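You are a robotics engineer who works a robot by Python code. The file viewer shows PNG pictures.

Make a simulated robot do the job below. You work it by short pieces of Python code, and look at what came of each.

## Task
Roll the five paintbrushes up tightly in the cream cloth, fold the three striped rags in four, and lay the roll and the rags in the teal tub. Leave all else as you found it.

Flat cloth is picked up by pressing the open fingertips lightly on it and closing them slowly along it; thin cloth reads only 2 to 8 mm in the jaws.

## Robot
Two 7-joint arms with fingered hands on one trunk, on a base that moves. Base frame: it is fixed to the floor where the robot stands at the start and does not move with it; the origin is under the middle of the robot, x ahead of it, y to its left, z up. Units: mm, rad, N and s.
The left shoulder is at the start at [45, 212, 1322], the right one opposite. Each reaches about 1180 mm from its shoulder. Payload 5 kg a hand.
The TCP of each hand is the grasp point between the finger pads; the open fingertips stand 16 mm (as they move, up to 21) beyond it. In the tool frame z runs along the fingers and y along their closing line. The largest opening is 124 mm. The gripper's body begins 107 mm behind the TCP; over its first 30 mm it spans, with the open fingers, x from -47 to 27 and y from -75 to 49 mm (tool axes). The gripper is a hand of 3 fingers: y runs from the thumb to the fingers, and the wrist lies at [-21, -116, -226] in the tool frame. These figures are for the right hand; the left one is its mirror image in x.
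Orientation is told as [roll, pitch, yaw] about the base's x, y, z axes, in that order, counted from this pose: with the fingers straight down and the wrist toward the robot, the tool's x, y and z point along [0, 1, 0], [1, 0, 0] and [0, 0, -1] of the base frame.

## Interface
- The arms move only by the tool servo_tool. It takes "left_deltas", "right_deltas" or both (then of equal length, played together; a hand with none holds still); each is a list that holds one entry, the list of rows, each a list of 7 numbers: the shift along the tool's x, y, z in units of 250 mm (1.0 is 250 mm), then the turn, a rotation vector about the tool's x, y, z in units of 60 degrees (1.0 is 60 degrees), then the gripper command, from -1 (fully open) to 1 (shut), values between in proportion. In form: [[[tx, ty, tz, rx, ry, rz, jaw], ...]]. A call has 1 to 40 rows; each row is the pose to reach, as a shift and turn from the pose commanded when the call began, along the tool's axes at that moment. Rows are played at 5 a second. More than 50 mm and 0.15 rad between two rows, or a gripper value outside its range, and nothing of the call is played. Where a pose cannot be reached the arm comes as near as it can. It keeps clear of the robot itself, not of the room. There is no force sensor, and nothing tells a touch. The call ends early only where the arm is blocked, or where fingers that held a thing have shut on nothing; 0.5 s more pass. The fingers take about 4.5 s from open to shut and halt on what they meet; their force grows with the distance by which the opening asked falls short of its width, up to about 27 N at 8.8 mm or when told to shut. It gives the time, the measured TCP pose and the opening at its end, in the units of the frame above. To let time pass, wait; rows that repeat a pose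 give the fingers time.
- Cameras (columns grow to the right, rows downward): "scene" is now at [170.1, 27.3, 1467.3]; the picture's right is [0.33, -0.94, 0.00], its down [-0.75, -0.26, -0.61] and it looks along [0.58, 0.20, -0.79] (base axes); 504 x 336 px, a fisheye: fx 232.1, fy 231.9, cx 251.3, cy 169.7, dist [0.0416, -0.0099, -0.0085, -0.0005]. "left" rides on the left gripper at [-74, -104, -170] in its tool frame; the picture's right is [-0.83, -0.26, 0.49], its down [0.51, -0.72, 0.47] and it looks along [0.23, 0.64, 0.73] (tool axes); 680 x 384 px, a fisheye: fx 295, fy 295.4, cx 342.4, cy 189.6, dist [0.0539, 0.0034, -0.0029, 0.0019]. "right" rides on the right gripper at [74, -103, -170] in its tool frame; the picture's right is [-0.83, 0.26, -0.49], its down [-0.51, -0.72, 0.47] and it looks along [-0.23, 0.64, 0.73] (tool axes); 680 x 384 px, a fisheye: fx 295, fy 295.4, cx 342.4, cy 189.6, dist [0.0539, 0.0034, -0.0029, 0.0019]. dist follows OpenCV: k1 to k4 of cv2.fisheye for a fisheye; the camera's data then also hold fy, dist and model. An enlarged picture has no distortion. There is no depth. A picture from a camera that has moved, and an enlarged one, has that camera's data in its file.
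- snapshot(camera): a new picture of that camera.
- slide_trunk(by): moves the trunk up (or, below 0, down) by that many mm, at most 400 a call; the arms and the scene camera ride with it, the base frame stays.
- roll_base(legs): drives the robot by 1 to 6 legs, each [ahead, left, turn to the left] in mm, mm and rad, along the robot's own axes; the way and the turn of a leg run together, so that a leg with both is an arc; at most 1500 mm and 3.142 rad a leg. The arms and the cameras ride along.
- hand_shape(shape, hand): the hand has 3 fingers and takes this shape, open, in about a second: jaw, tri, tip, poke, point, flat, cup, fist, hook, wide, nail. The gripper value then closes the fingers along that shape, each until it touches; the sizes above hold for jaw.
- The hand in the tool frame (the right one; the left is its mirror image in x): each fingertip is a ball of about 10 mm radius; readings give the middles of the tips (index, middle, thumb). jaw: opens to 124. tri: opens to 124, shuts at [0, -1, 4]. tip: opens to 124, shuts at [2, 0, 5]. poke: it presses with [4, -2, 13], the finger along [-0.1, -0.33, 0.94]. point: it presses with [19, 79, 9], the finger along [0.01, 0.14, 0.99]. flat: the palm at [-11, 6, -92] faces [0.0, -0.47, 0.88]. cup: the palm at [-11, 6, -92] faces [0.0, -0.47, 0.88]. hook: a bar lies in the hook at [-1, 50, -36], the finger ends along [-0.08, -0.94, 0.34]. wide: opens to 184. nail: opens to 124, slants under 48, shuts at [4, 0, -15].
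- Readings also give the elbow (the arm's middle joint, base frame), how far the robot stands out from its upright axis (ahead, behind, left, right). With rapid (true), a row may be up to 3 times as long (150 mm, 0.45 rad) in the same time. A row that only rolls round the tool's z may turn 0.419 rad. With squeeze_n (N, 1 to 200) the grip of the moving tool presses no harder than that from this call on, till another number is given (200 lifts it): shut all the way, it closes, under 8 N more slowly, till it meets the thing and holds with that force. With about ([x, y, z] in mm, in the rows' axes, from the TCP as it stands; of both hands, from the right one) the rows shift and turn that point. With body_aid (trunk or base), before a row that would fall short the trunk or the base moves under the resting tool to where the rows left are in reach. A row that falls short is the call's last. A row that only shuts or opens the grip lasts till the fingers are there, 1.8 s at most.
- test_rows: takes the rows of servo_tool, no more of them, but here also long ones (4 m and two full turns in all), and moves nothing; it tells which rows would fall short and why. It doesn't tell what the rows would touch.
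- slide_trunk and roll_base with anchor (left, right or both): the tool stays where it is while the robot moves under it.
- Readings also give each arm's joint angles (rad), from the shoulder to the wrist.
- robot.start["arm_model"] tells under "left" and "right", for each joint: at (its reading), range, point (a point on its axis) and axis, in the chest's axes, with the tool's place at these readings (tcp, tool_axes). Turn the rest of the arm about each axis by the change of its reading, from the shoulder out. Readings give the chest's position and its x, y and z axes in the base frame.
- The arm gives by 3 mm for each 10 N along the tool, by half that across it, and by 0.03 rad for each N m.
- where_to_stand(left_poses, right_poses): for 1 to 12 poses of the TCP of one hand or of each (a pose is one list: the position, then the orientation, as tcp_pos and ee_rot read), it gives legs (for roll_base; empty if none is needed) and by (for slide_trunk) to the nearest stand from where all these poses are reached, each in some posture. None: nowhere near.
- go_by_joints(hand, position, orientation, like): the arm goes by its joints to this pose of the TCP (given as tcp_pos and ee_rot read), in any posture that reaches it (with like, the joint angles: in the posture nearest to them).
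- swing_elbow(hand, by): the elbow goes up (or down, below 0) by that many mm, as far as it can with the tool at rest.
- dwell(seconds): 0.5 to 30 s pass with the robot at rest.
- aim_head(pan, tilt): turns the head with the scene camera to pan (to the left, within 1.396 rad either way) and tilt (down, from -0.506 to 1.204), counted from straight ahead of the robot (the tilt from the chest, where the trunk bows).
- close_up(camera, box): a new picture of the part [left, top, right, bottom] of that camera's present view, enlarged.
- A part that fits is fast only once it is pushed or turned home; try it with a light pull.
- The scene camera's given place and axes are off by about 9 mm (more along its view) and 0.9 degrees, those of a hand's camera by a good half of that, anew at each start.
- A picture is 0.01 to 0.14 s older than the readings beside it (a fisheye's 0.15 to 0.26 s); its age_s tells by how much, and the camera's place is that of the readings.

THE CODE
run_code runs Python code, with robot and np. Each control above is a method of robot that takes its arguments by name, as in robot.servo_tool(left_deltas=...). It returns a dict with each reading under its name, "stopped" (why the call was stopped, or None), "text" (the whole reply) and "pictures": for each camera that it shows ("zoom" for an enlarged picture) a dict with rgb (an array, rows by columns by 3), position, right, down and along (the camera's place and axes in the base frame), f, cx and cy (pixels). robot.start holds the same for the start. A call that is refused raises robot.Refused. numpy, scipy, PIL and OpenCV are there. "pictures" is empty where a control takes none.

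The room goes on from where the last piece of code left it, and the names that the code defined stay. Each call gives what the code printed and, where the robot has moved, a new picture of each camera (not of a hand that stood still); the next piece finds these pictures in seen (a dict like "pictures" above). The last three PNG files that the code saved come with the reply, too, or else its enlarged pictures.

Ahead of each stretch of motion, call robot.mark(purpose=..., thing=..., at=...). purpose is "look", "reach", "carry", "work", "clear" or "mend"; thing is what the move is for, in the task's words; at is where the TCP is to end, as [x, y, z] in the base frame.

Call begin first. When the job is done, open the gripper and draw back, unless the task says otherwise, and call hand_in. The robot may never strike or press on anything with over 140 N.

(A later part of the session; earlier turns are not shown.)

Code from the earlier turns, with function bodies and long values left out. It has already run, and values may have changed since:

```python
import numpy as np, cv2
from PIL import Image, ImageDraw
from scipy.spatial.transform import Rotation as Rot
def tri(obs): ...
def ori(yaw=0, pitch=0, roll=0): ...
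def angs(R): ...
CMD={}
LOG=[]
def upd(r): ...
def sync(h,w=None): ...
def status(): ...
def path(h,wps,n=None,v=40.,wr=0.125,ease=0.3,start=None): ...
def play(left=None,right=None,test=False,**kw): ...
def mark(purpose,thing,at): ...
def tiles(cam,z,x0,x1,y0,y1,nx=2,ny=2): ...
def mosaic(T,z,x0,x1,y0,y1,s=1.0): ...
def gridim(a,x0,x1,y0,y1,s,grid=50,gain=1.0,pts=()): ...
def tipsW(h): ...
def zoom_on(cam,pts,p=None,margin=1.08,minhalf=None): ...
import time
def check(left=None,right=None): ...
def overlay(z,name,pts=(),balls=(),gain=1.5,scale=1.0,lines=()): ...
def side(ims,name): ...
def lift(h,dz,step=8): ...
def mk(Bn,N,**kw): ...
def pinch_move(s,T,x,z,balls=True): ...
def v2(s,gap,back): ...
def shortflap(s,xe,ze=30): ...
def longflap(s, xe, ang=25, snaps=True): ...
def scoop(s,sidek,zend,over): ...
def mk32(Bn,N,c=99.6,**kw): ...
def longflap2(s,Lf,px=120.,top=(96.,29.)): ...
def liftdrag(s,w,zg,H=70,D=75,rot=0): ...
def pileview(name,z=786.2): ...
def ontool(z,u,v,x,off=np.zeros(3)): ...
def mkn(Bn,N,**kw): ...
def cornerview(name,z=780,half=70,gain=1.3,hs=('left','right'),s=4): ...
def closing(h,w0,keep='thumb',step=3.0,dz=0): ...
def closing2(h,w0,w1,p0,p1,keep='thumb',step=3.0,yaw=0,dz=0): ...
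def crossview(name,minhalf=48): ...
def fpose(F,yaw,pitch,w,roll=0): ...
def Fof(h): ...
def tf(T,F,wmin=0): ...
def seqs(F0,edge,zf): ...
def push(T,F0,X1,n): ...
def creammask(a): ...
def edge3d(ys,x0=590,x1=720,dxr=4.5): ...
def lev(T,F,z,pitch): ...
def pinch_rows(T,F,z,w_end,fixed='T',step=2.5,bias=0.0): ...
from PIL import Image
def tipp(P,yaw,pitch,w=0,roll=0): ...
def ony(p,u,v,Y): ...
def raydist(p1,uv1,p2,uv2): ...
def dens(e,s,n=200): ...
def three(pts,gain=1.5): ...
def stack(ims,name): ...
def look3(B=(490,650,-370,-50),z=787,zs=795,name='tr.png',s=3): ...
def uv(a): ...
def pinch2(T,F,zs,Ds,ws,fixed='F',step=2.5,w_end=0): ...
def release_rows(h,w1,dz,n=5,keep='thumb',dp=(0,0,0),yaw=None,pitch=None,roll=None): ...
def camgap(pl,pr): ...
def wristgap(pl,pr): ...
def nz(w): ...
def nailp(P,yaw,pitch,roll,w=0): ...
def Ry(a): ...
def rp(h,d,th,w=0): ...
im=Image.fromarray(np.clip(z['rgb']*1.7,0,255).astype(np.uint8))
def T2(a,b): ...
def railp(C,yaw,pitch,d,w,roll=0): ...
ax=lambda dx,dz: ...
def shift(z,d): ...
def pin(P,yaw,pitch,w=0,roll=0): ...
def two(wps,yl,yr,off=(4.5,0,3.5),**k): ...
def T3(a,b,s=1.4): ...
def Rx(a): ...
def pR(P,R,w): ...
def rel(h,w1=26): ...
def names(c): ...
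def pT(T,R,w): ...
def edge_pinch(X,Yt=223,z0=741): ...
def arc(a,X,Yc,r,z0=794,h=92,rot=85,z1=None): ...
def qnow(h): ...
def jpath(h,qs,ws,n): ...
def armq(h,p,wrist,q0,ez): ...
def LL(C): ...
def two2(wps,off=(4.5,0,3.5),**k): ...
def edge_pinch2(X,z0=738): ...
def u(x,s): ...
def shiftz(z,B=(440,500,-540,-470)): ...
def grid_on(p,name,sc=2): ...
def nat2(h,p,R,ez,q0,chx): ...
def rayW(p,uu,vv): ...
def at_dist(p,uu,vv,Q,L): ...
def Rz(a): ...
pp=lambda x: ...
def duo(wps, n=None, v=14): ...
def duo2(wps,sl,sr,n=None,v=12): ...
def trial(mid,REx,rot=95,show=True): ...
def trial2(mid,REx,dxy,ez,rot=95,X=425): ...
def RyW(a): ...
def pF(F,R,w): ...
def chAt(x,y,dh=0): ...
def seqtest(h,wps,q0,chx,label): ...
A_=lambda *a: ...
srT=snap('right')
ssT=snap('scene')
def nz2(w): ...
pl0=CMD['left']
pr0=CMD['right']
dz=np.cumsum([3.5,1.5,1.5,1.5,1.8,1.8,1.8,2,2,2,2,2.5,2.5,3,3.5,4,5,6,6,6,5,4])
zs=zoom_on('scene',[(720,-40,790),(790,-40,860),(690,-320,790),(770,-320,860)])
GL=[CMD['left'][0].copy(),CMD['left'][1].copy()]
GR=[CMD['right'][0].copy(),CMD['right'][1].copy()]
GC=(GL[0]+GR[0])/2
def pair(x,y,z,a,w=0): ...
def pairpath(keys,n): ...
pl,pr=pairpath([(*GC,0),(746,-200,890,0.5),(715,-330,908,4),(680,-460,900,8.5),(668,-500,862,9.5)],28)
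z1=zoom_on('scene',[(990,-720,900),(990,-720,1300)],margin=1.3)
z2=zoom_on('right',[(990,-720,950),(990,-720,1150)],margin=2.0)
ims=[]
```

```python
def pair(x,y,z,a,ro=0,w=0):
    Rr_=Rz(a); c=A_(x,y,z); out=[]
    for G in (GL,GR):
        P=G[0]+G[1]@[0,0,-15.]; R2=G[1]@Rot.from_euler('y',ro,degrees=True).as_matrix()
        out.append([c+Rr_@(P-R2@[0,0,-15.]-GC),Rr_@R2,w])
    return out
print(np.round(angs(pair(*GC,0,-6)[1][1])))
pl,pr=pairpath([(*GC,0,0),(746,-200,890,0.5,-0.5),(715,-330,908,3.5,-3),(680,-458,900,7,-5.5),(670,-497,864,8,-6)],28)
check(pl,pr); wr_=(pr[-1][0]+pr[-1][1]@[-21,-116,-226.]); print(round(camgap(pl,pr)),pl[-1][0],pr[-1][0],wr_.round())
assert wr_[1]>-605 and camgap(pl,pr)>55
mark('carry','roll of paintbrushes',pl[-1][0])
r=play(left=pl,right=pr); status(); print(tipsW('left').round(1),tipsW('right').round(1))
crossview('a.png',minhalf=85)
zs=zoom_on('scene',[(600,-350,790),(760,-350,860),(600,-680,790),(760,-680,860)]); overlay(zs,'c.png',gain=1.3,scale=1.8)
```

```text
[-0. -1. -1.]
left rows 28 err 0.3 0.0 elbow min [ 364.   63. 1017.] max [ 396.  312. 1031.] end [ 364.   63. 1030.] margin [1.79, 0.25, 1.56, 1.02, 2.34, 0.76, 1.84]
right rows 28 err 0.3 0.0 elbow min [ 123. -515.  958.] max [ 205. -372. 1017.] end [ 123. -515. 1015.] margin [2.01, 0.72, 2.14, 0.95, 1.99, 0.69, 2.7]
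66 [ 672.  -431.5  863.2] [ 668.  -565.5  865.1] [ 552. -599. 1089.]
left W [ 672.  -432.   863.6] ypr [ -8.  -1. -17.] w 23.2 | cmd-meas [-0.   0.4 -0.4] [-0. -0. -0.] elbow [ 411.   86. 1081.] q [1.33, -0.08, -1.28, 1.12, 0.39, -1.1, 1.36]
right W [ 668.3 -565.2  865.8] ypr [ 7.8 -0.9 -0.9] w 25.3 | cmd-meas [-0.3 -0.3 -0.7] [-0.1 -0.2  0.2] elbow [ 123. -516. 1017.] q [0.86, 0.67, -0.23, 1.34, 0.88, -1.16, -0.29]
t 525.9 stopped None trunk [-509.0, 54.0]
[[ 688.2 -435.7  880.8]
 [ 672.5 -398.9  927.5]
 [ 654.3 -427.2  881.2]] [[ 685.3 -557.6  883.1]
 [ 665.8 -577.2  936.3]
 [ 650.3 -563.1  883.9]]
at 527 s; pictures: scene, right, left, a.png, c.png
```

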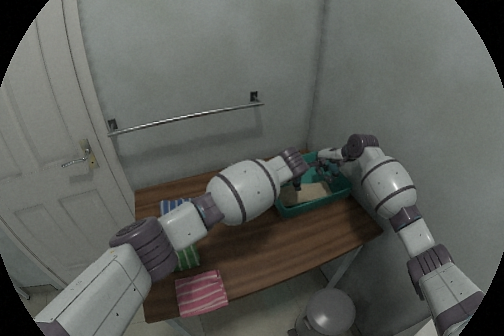

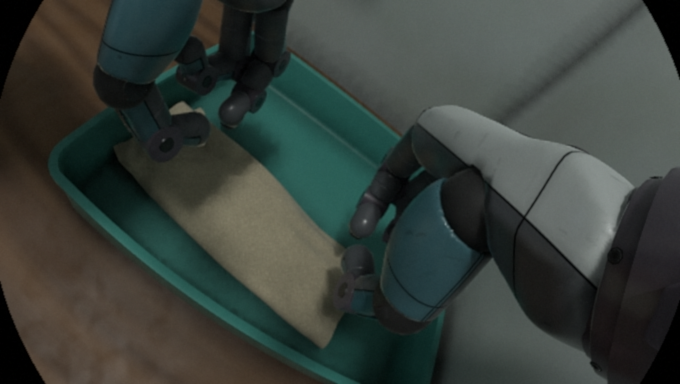

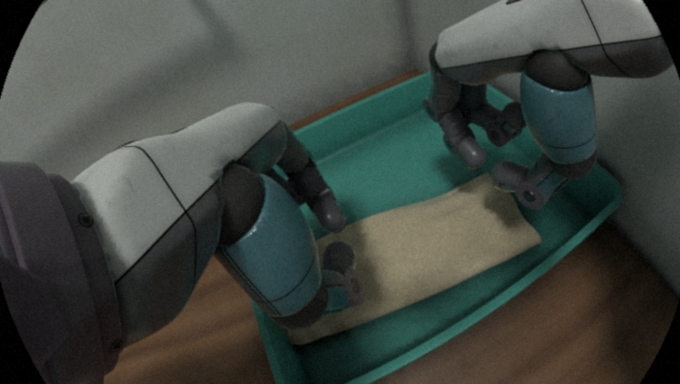

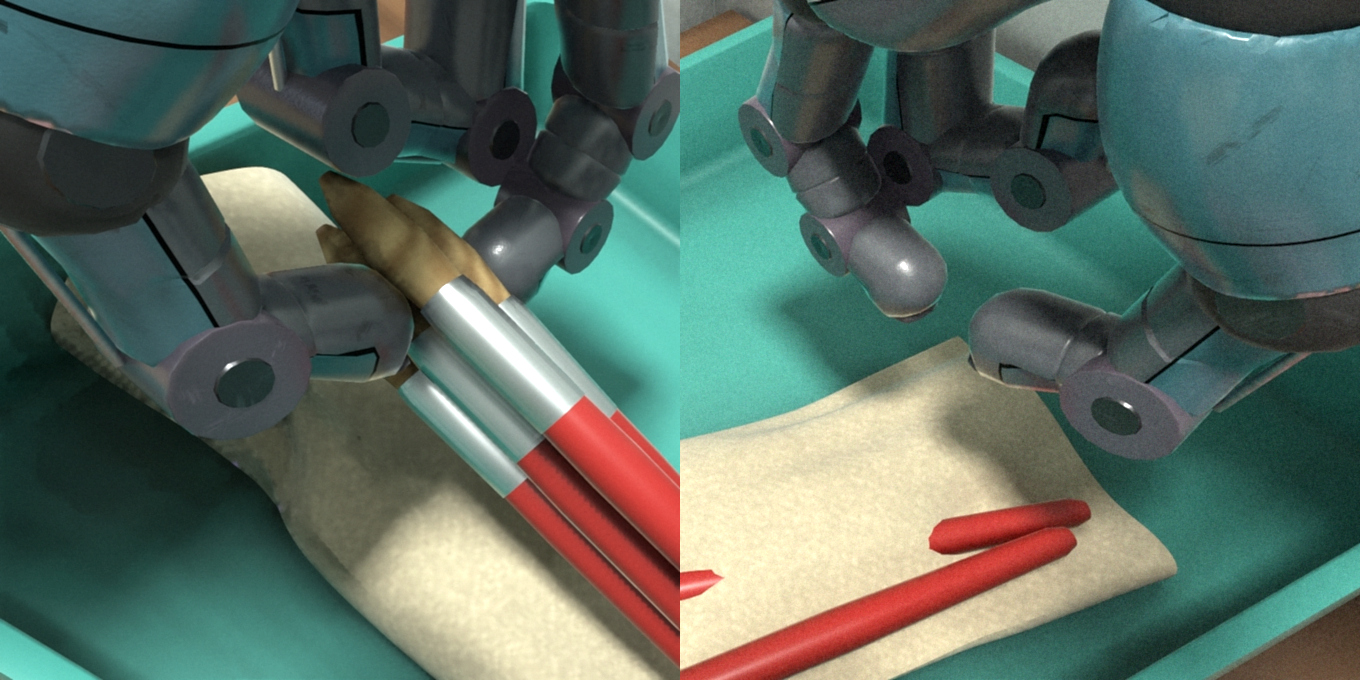

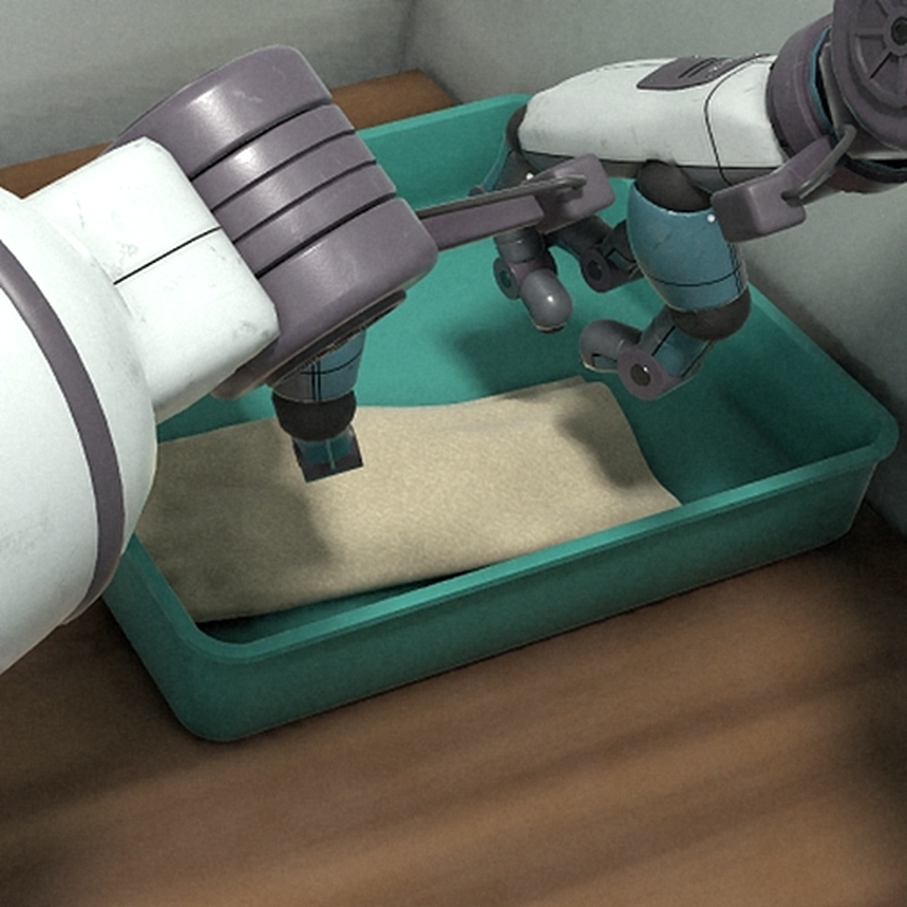

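```python
time.sleep(1.0)
pts=[(600,-350,790),(760,-350,860),(600,-680,790),(760,-680,860)]
zl,zr,zs=three(pts)
print(LOG[-1][-600:] if isinstance(LOG[-1],str) else LOG[-1])
```

```text
[4.9, 18.1, -17.1], [-12.6, -3.1, -70.4], [4.3, -17.3, -18.4]]
right_joint angles: [0.864, 0.668, -0.232, 1.344, 0.876, -1.157, -0.293]
right_elbow: [1183.1, -122.9, 1016.8]
left joints allow a turn about the tool's z of: [0.873, -1.047]
right joints allow a turn about the tool's z of: [0.873, -1.571]
trunk travel left (down, up): [-509.0, 54.0]
robot x, y, heading: [713.0, -444.2, 1.674]
stands out: [890.0, 260.0, 280.0, 600.0]
chest position: [708.6, -418.6, 1329.6]
chest axes: [[-0.0941, 0.9458, -0.3109], [-0.9951, -0.0989, 0.0001], [-0.0306, 0.3094, 0.9504]]
head pan, tilt: [-0.199, 0.681]
at 527 s; pictures: a.png, b.png, c.png
```

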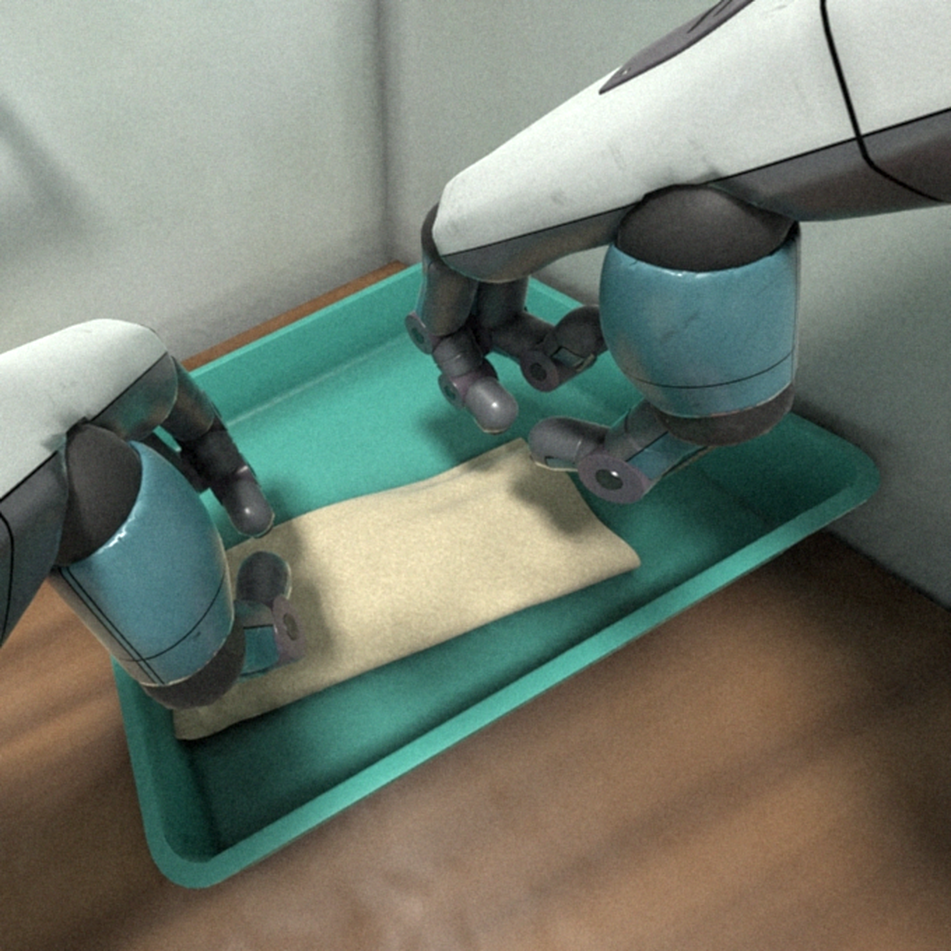

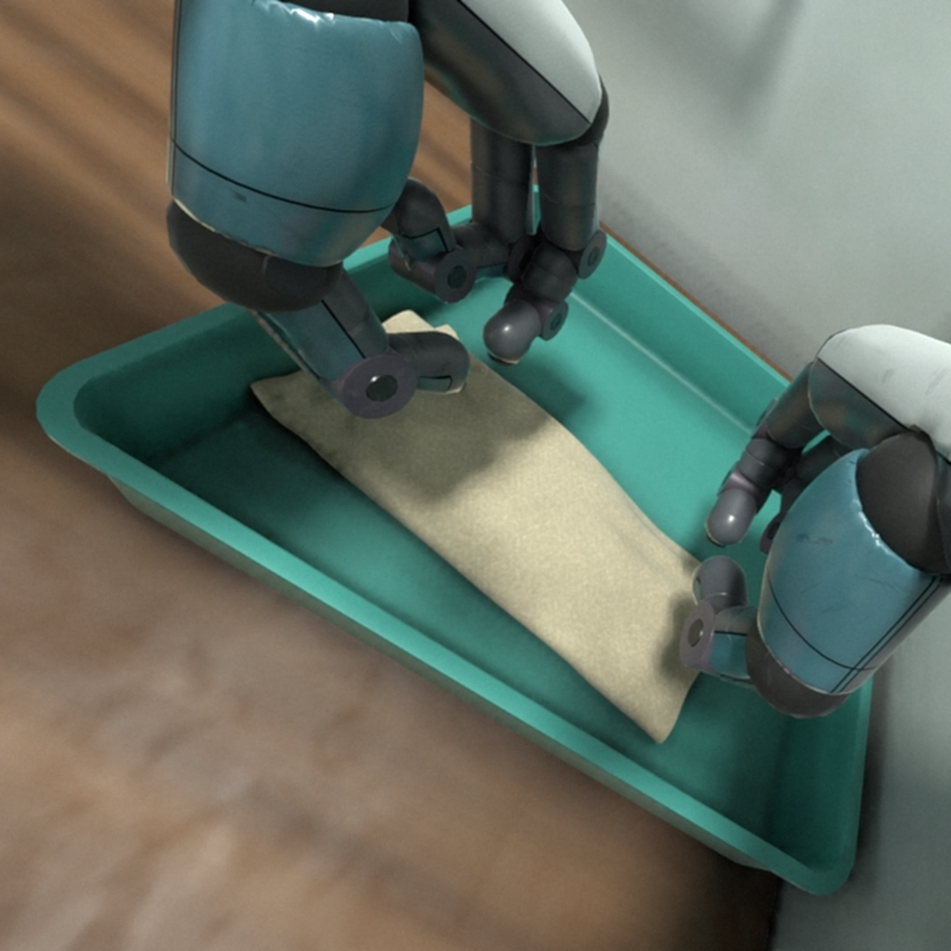

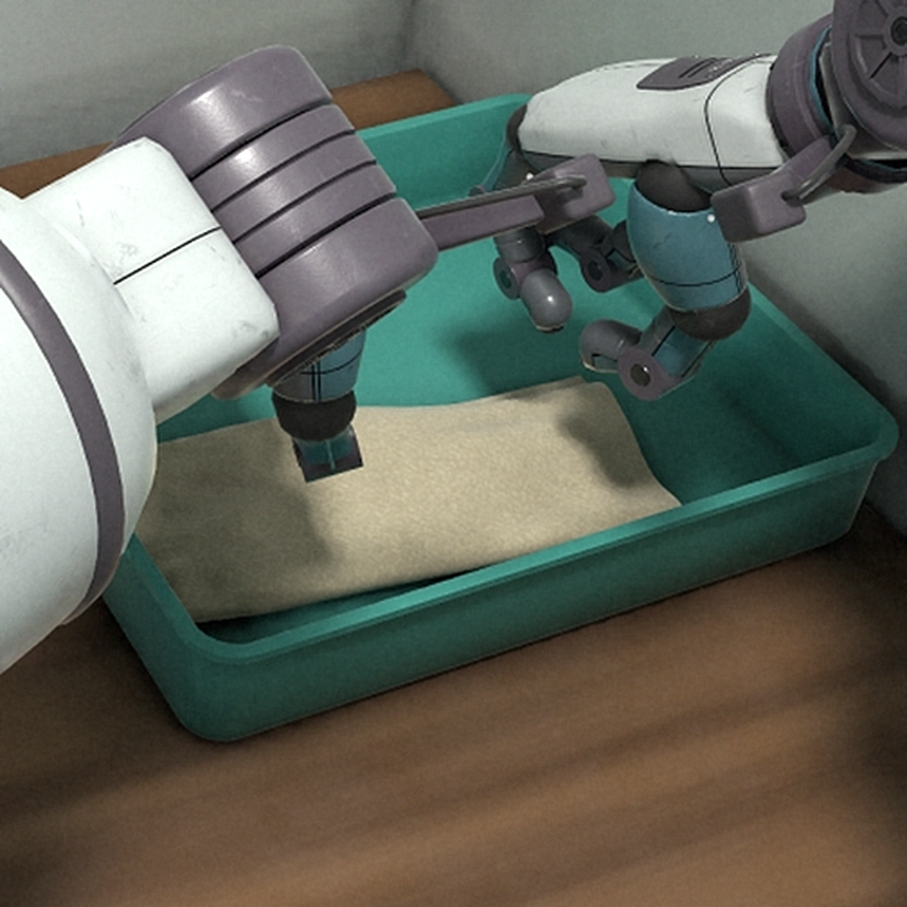

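```python
B=(590,790,-660,-340)
look3(B,z=797,zs=797,s=3)
side([overlay(zoom_on('right',[(690,-365,800)],minhalf=50),None,gain=1.9),overlay(zoom_on('left',[(680,-600,795)],minhalf=50),None,gain=1.7)],'a.png')
side([overlay(zoom_on('scene',[(680,-600,795)],minhalf=18),None,gain=1.5,scale=1.35),overlay(zoom_on('right',[(640,-590,795)],minhalf=40),None,gain=1.8)],'b.png')
```

```text
at 527 s; pictures: tr.png, a.png, b.png
```

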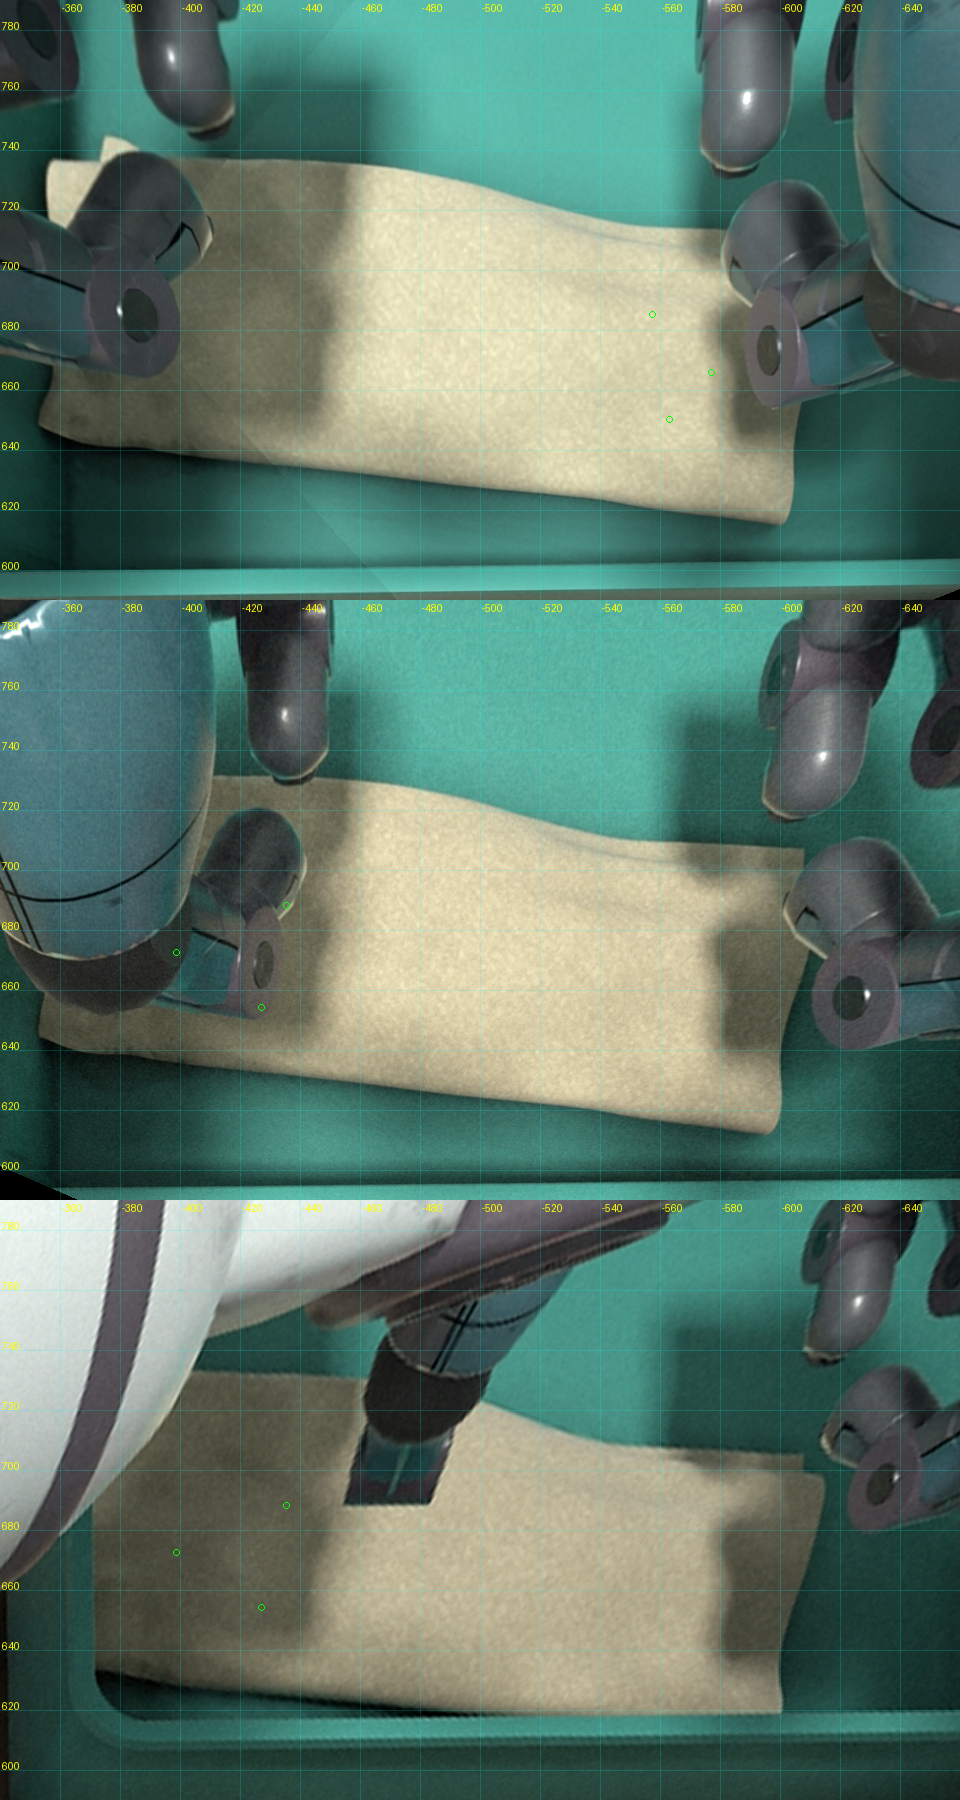

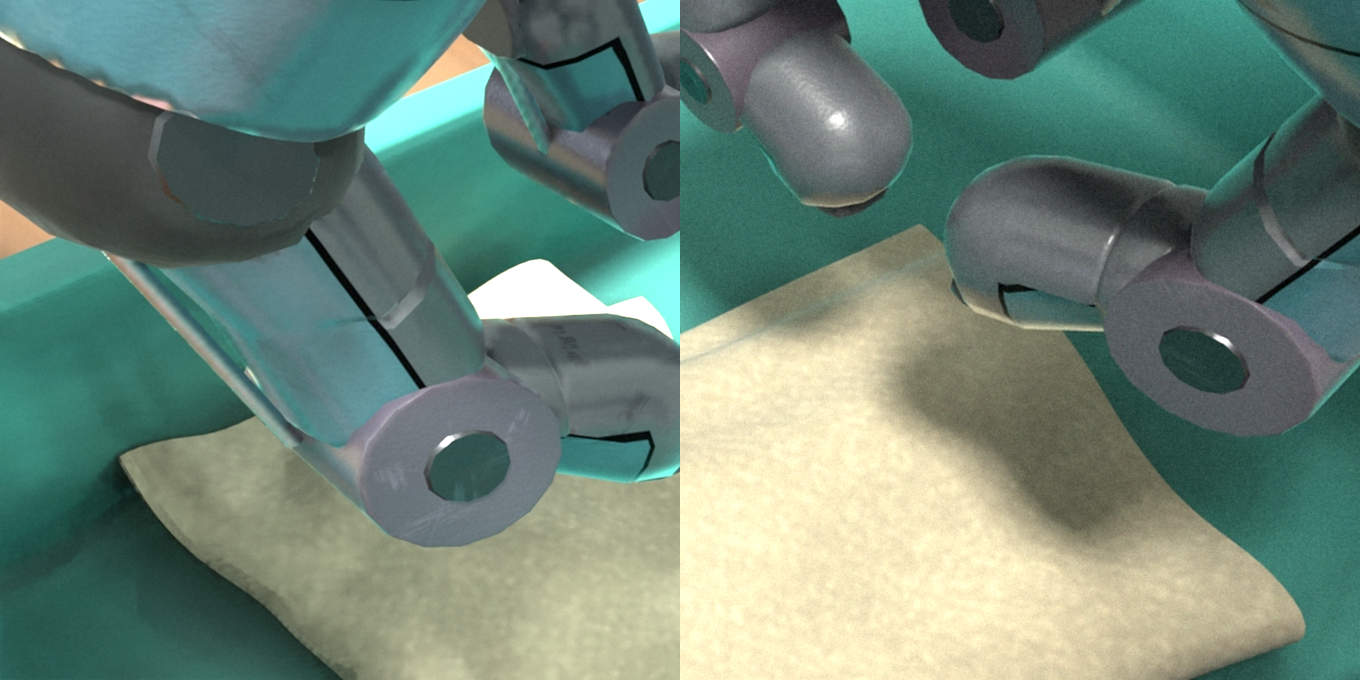

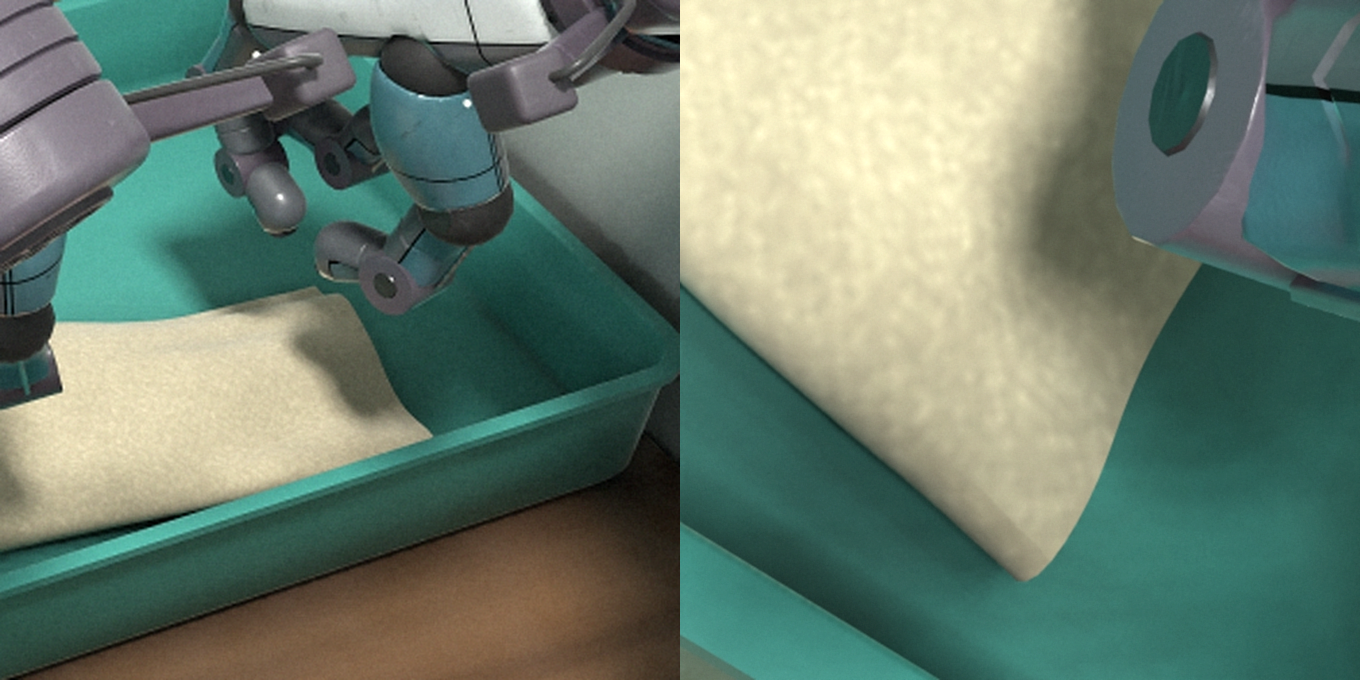

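```python
from scipy import ndimage as ndi
B=(600,760,-600,-450)
TL_=tiles('left',797,*B,2,2); TR_=tiles('right',797,*B,2,2)
def hp(a,s1=1.2,s2=6):
    g=a.astype(np.float32).mean(2); return ndi.gaussian_filter(g,s1)-ndi.gaussian_filter(g,s2)
def sweep(TA,TB,B,zs,s=4,win=(3,30),dxs=(0,)):
    C=[]
    for z in zs:
        a=hp(mosaic(TA,z,*B,s)); b=hp(mosaic(TB,z,*B,s)); cs=[]
        for dx in dxs:
            bb=ndi.shift(b,(dx*s,0),order=1); sg=(win[0]*s/2,win[1]*s/2)
            cs.append(ndi.gaussian_filter(a*bb,sg)/np.sqrt(ndi.gaussian_filter(a*a,sg)*ndi.gaussian_filter(bb*bb,sg)+1e-6))
        C.append(cs)
    return np.array(C)
zs_=np.arange(765,835,1.5); dxs=np.arange(0,8,1.0)
C=sweep(TL_,TR_,B,zs_,dxs=dxs,win=(4,24)); print(C.shape)
for Y in (-475,-510,-545):
    j=int((B[3]-Y)*4); print('Y',Y)
    for X in range(625,730,7):
        i=int((B[1]-X)*4); c=C[:,:,i,j]; k=np.unravel_index(c.argmax(),c.shape); print('  X',X,'z',zs_[k[0]],'dx',dxs[k[1]],round(c.max(),2))
```

```text
(47, 8, 640, 600)
Y -475
  X 625 z 786.0 dx 4.0 0.96
  X 632 z 784.5 dx 4.0 0.97
  X 639 z 765.0 dx 5.0 0.81
  X 646 z 790.5 dx 4.0 0.72
  X 653 z 790.5 dx 4.0 0.68
  X 660 z 792.0 dx 5.0 0.69
  X 667 z 792.0 dx 5.0 0.74
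  X 674 z 793.5 dx 5.0 0.81
  X 681 z 795.0 dx 5.0 0.82
  X 688 z 796.5 dx 5.0 0.75
  X 695 z 798.0 dx 5.0 0.7
  X 702 z 829.5 dx 4.0 0.77
  X 709 z 823.5 dx 4.0 0.85
  X 716 z 819.0 dx 4.0 0.9
  X 723 z 807.0 dx 5.0 0.96
Y -510
  X 625 z 786.0 dx 4.0 0.98
  X 632 z 765.0 dx 5.0 0.98
  X 639 z 789.0 dx 4.0 0.7
  X 646 z 789.0 dx 5.0 0.71
  X 653 z 792.0 dx 5.0 0.76
  X 660 z 793.5 dx 5.0 0.82
  X 667 z 796.5 dx 5.0 0.78
  X 674 z 799.5 dx 5.0 0.71
  X 681 z 801.0 dx 5.0 0.7
  X 688 z 801.0 dx 5.0 0.66
  X 695 z 832.5 dx 5.0 0.72
  X 702 z 822.0 dx 5.0 0.92
  X 709 z 817.5 dx 5.0 0.91
  X 716 z 796.5 dx 6.0 0.92
  X 723 z 795.0 dx 6.0 0.97
Y -545
  X 625 z 765.0 dx 5.0 0.97
  X 632 z 765.0 dx 5.0 0.89
  X 639 z 786.0 dx 5.0 0.8
  X 646 z 786.0 dx 5.0 0.81
  X 653 z 790.5 dx 5.0 0.75
  X 660 z 793.5 dx 5.0 0.74
  X 667 z 798.0 dx 5.0 0.78
  X 674 z 799.5 dx 6.0 0.68
  X 681 z 799.5 dx 6.0 0.63
  X 688 z 831.0 dx 2.0 0.62
  X 695 z 819.0 dx 3.0 0.66
  X 702 z 808.5 dx 4.0 0.72
  X 709 z 807.0 dx 5.0 0.84
  X 716 z 787.5 dx 6.0 0.95
  X 723 z 787.5 dx 6.0 0.93
at 527 s; pictures: 1494_zoom.png, 1495_zoom.png, 1496_zoom.png
```

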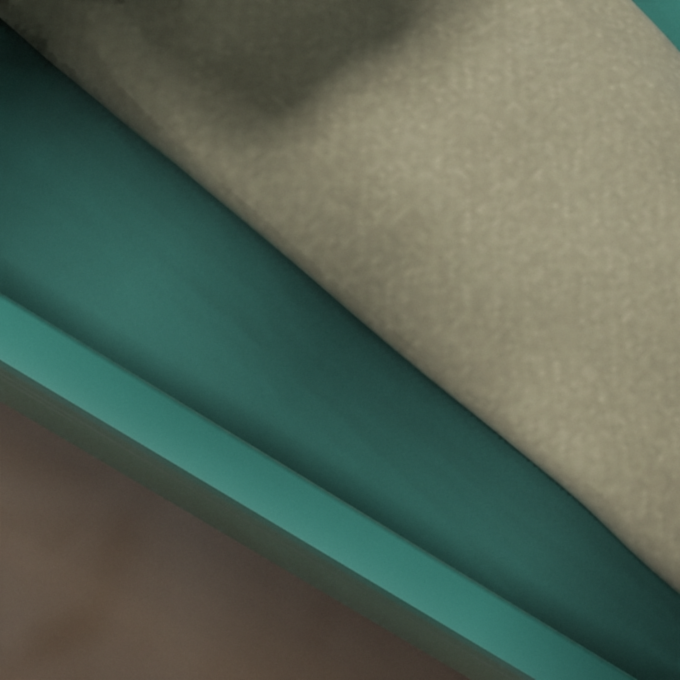

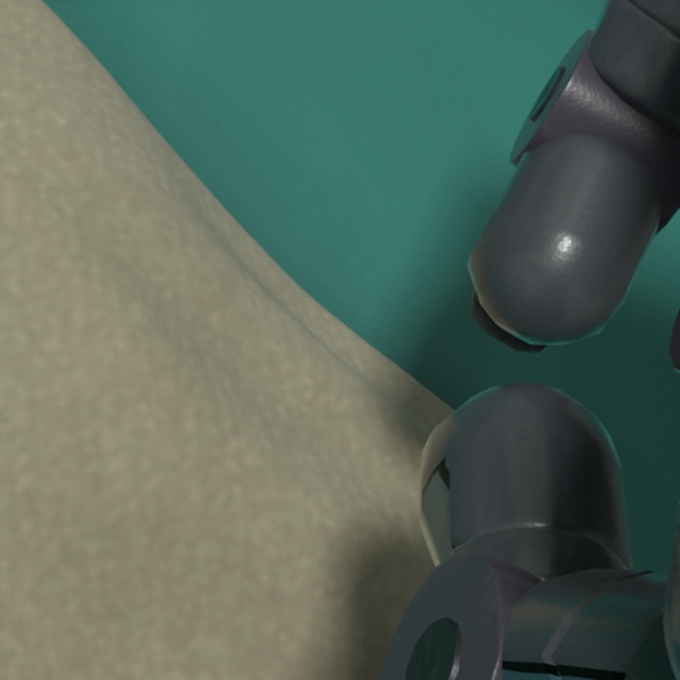

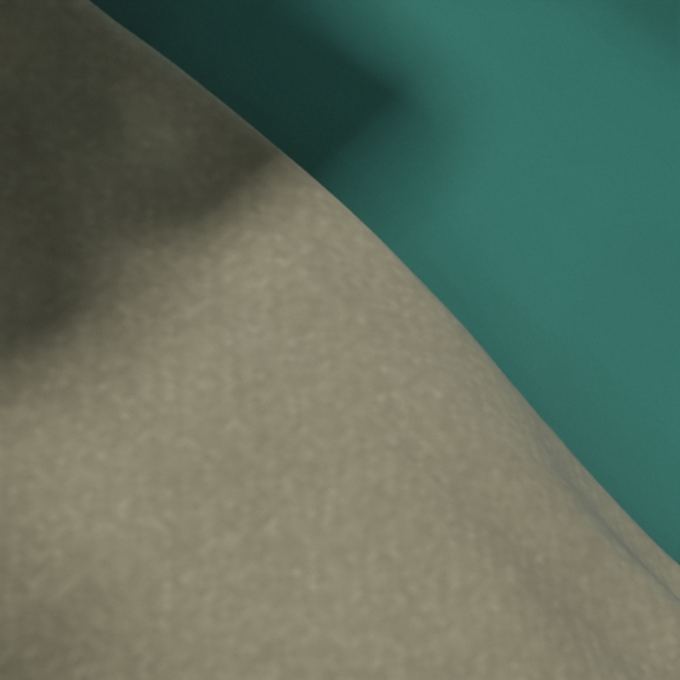

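```python
B=(605,745,-615,-350)
TL_=tiles('left',797,*B,2,3); TR_=tiles('right',797,*B,2,3)
zs_=np.arange(772,822,1.0)
def hp(a,s1=0.9,s2=3.0):
    g=a.astype(np.float32).mean(2); h=ndi.gaussian_filter(g,s1)-ndi.gaussian_filter(g,s2)
    m=(a[...,0].astype(float)>a[...,1]*0.98)&(a[...,0].astype(float)>a[...,2]*1.12); m=ndi.binary_erosion(m,iterations=5)
    return np.clip(h/np.maximum(ndi.gaussian_filter(g,8),20)*100,-3,3)*m
C=sweep(TL_,TR_,B,zs_,dxs=(4.0,4.7,5.4),win=(3,12)).max(1)
Z=zs_[C.argmax(0)]; Q=C.max(0)
import matplotlib; matplotlib.use('Agg'); import matplotlib.pyplot as plt
fig,ax=plt.subplots(2,1,figsize=(11,11))
im=ax[0].imshow(np.where(Q>0.35,Z,np.nan),extent=(B[3],B[2],B[0],B[1]),cmap='turbo',vmin=778,vmax=812); plt.colorbar(im,ax=ax[0])
for Y in (-400,-440,-470,-500,-530,-560,-585):
    j=int((B[3]-Y)*4); ax[1].plot(B[1]-np.arange(Z.shape[0])/4,np.where(Q[:,j]>0.35,Z[:,j],np.nan),'.',label=str(Y))
ax[1].legend(); ax[1].set_aspect('equal'); ax[1].grid(); plt.savefig('a.png',dpi=90); plt.close()
print('rim corner',tri([(zl,u(200,1.4),u(888,1.4)),(zr,u(40,1.4),u(425,1.4))]))
print('near-right corner',tri([(zl,u(639,1.4),u(565,1.4)),(zr,u(661,1.4),u(742,1.4))]))
print('near-left corner',tri([(zl,u(178,1.4),u(738,1.4)),(zr,u(251,1.4),u(383,1.4))]))
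```

```text
Traceback (most recent call last):
  File "code239", line 10, in <module>
    import matplotlib; matplotlib.use('Agg'); import matplotlib.pyplot as plt
    ^^^^^^^^^^^^^^^^^
ModuleNotFoundError: No module named 'matplotlib'
at 527 s; pictures: 1508_zoom.png, 1509_zoom.png, 1510_zoom.png
```

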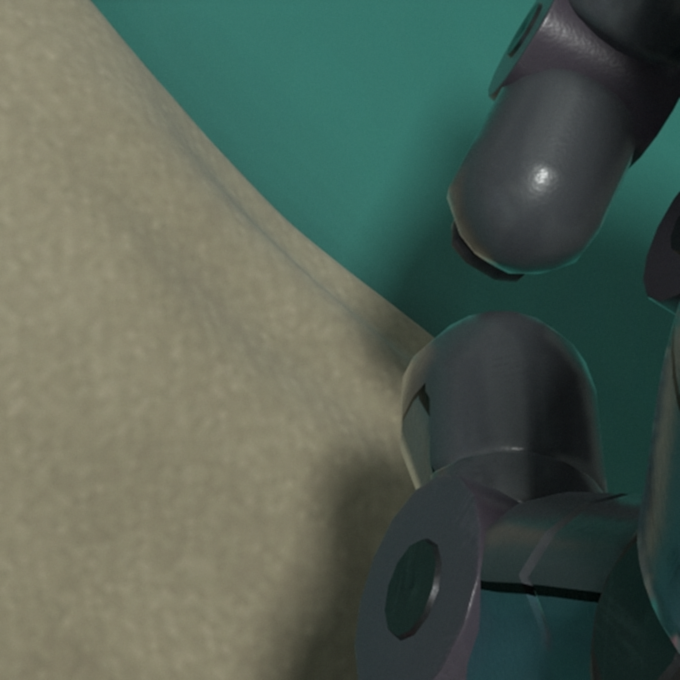

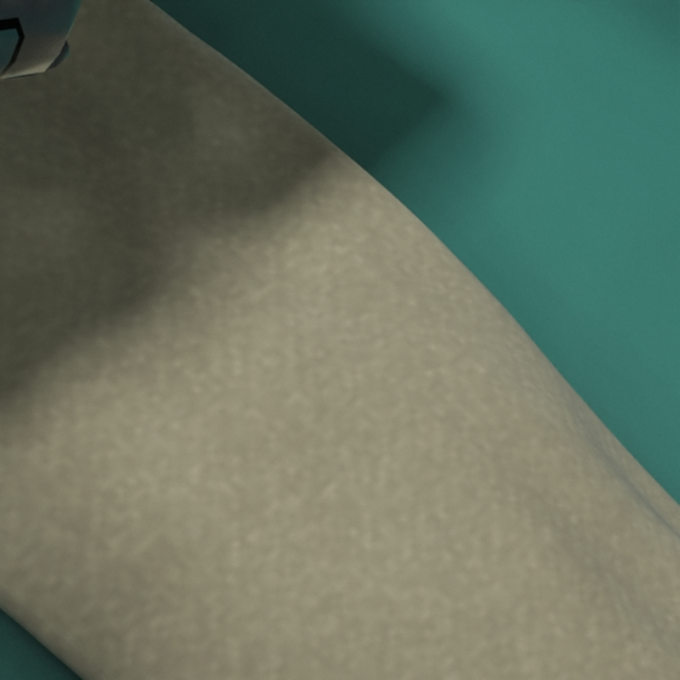

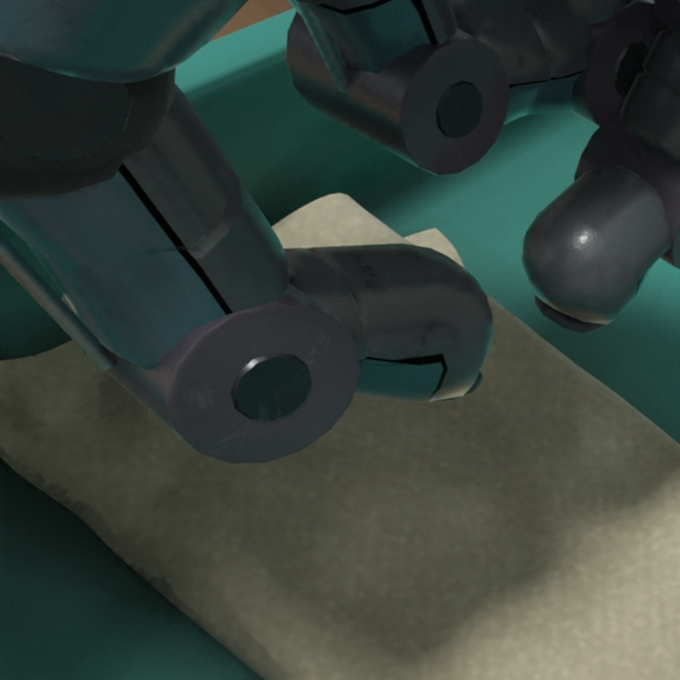

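```python
def hmap(Z,Q,B,name,Ys,lo=778,hi=812,s=4):
    col=cv2.applyColorMap(np.uint8(np.clip((Z-lo)/(hi-lo),0,1)*255),cv2.COLORMAP_TURBO)[...,::-1].copy(); col[Q<0.35]=0
    a=gridim(col,*B,s,grid=20)
    pr_=Image.new('RGB',(a.width,360),(255,255,255)); d=ImageDraw.Draw(pr_); k=7
    for x in range(int(B[0]//10*10),B[1],10): d.line([(x-B[0])*k,0,(x-B[0])*k,360],fill=(220,220,220)); d.text(((x-B[0])*k+2,345),str(x),fill=0)
    for z in range(lo-8,lo+44,10): d.line([0,360-(z-lo+8)*k,a.width,360-(z-lo+8)*k],fill=(220,220,220)); d.text((2,350-(z-lo+8)*k),str(z),fill=0)
    cs=[(255,0,0),(255,140,0),(0,160,0),(0,160,200),(0,0,255),(160,0,200),(0,0,0)]
    for n_,(Y,c_) in enumerate(zip(Ys,cs)):
        j=int((B[3]-Y)*s); d.text((40+60*n_,3),str(Y),fill=c_)
        for i in range(Z.shape[0]):
            if Q[i,j]>0.35: x=(B[1]-i/s-B[0])*k; y=360-(Z[i,j]-lo+8)*k; d.ellipse([x-1.5,y-1.5,x+1.5,y+1.5],fill=c_)
    stack([a,pr_],name)
hmap(Z,Q,B,'a.png',(-410,-445,-470,-500,-530,-560,-580))
print('rim corner',tri([(zl,u(200,1.4),u(888,1.4)),(zr,u(40,1.4),u(425,1.4))]))
print('near-right corner',tri([(zl,u(639,1.4),u(565,1.4)),(zr,u(661,1.4),u(742,1.4))]))
print('near-left corner',tri([(zl,u(178,1.4),u(738,1.4)),(zr,u(251,1.4),u(383,1.4))]))
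B2=(575,640,-700,-335)
for z in (825,830,835,840):
    a=mosaic(tiles('left',z,*B2,1,2),z,*B2,3); b=mosaic(tiles('right',z,*B2,1,2),z,*B2,3)
    ga=hp(a*0+a[...,1:2].repeat(3,2)*[1.3,1,1],1,4) if False else ndi.sobel(ndi.gaussian_filter(a[...,1].astype(np.float32),1.5),1); gb=ndi.sobel(ndi.gaussian_filter(b[...,1].astype(np.float32),1.5),1)
    gb=ndi.shift(gb,(4.7*3,0),order=1); sl_=(slice(60,170),slice(5,90))
    print(z,round(np.corrcoef(ga[sl_].ravel(),gb[sl_].ravel())[0,1],2))
```

```text
rim corner (array([ 584. , -362.7,  841.9]), array([1., 1.]))
near-right corner (array([ 617.4, -604.8,  785. ]), array([2., 2.]))
near-left corner (array([ 644.8, -355.9,  803.4]), array([1.4, 1.4]))
825 -0.01
830 0.01
835 0.18
840 0.64
at 527 s; pictures: a.png
```

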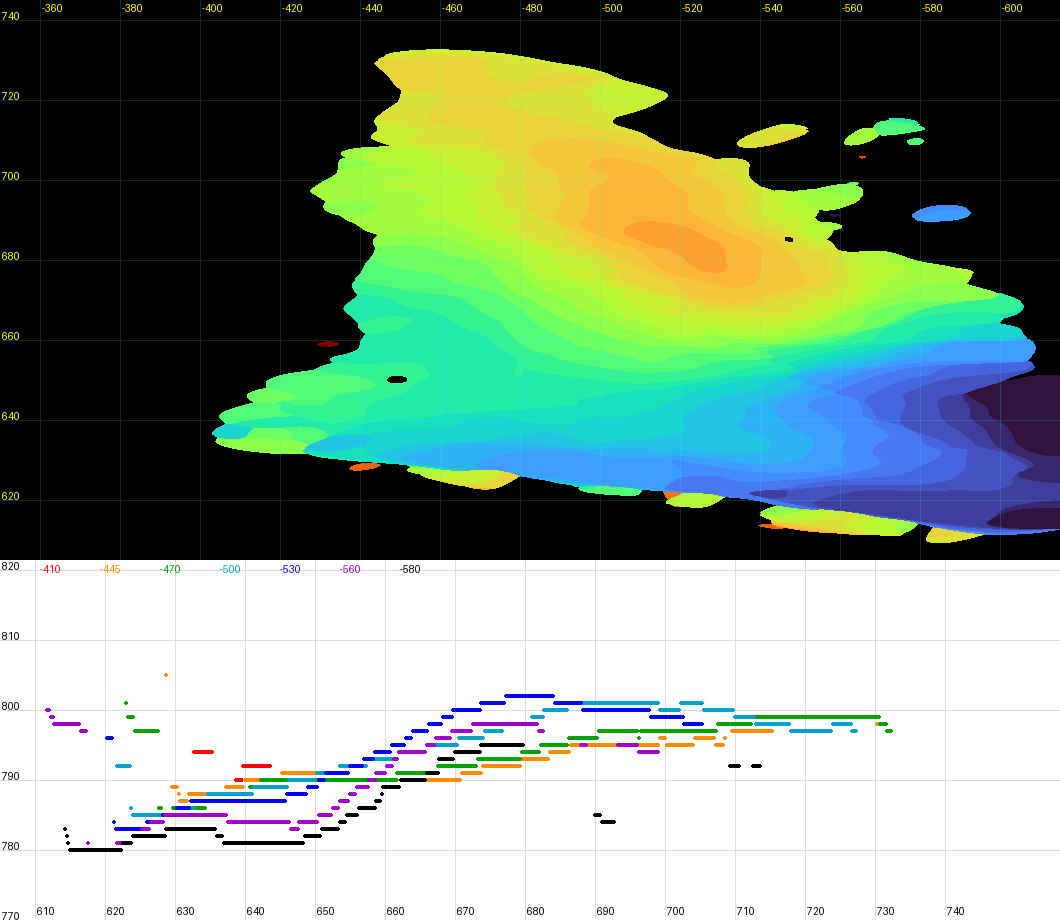

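```python
mark('mend','roll of paintbrushes',(705,-487,850))
r=robot.hand_shape(shape='jaw',hand='right'); upd(r); sync('right',124); sync('left',0)
Rt_=ori(-9,22,0)
pl=path('left',[[A_(672,-390,890),ori(-8,-1,-17),30],[A_(675,-305,905),ori(-8,-1,-15),58]],n=12)
pr=path('right',[[A_(680,-545,872),ori(2,6,0),105],[A_(703,-485,852),Rt_,70]],n=12)
check(pl,pr); print([round(camgap([a],[b])) for a,b in zip(pl,pr)])
r=play(left=pl,right=pr,squeeze_n=200); status(); print(tipsW('right').round(1))
look3((600,800,-660,-340),z=786,zs=786,s=3)
zr=zoom_on('right',[(640,-360,790),(770,-360,790),(620,-610,790),(740,-610,790)]); overlay(zr,'a.png',gain=1.5,scale=1.4)
```

```text
left rows 12 err 0.2 0.0 elbow min [ 412.   90. 1079.] max [ 434.  211. 1081.] end [ 434.  211. 1079.] margin [1.64, 0.33, 1.29, 1.04, 2.42, 0.76, 1.64]
right rows 12 err 0.1 0.0 elbow min [ 126. -516. 1018.] max [ 240. -455. 1049.] end [ 240. -455. 1049.] margin [1.85, 0.89, 2.14, 1.07, 2.0, 0.51, 2.73]
[69, 70, 74, 80, 87, 96, 106, 117, 128, 140, 149, 153]
left W [ 674.5 -305.   904.6] ypr [ -7.9  -1.1 -14.8] w 55.0 | cmd-meas [ 0.5 -0.   0.4] [-0.2  0.1 -0.1] elbow [ 445.  215. 1098.] q [1.38, 0.2, -1.32, 1.48, 0.48, -1.22, 1.39]
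right W [ 702.7 -485.2  852. ] ypr [-8.8 21.6 -0.1] w 71.2 | cmd-meas [0.3 0.2 0. ] [ 0.1  0.4 -0.2] elbow [ 238. -456. 1047.] q [1.11, 0.48, -0.42, 1.11, 0.62, -1.5, 0.09]
t 530.7 stopped None trunk [-509.0, 54.0]
[[ 745.9 -482.5  830.3]
 [ 739.3 -506.6  831.2]
 [ 660.5 -479.1  864.7]]
at 531 s; pictures: scene, right, left, tr.png, a.png
```

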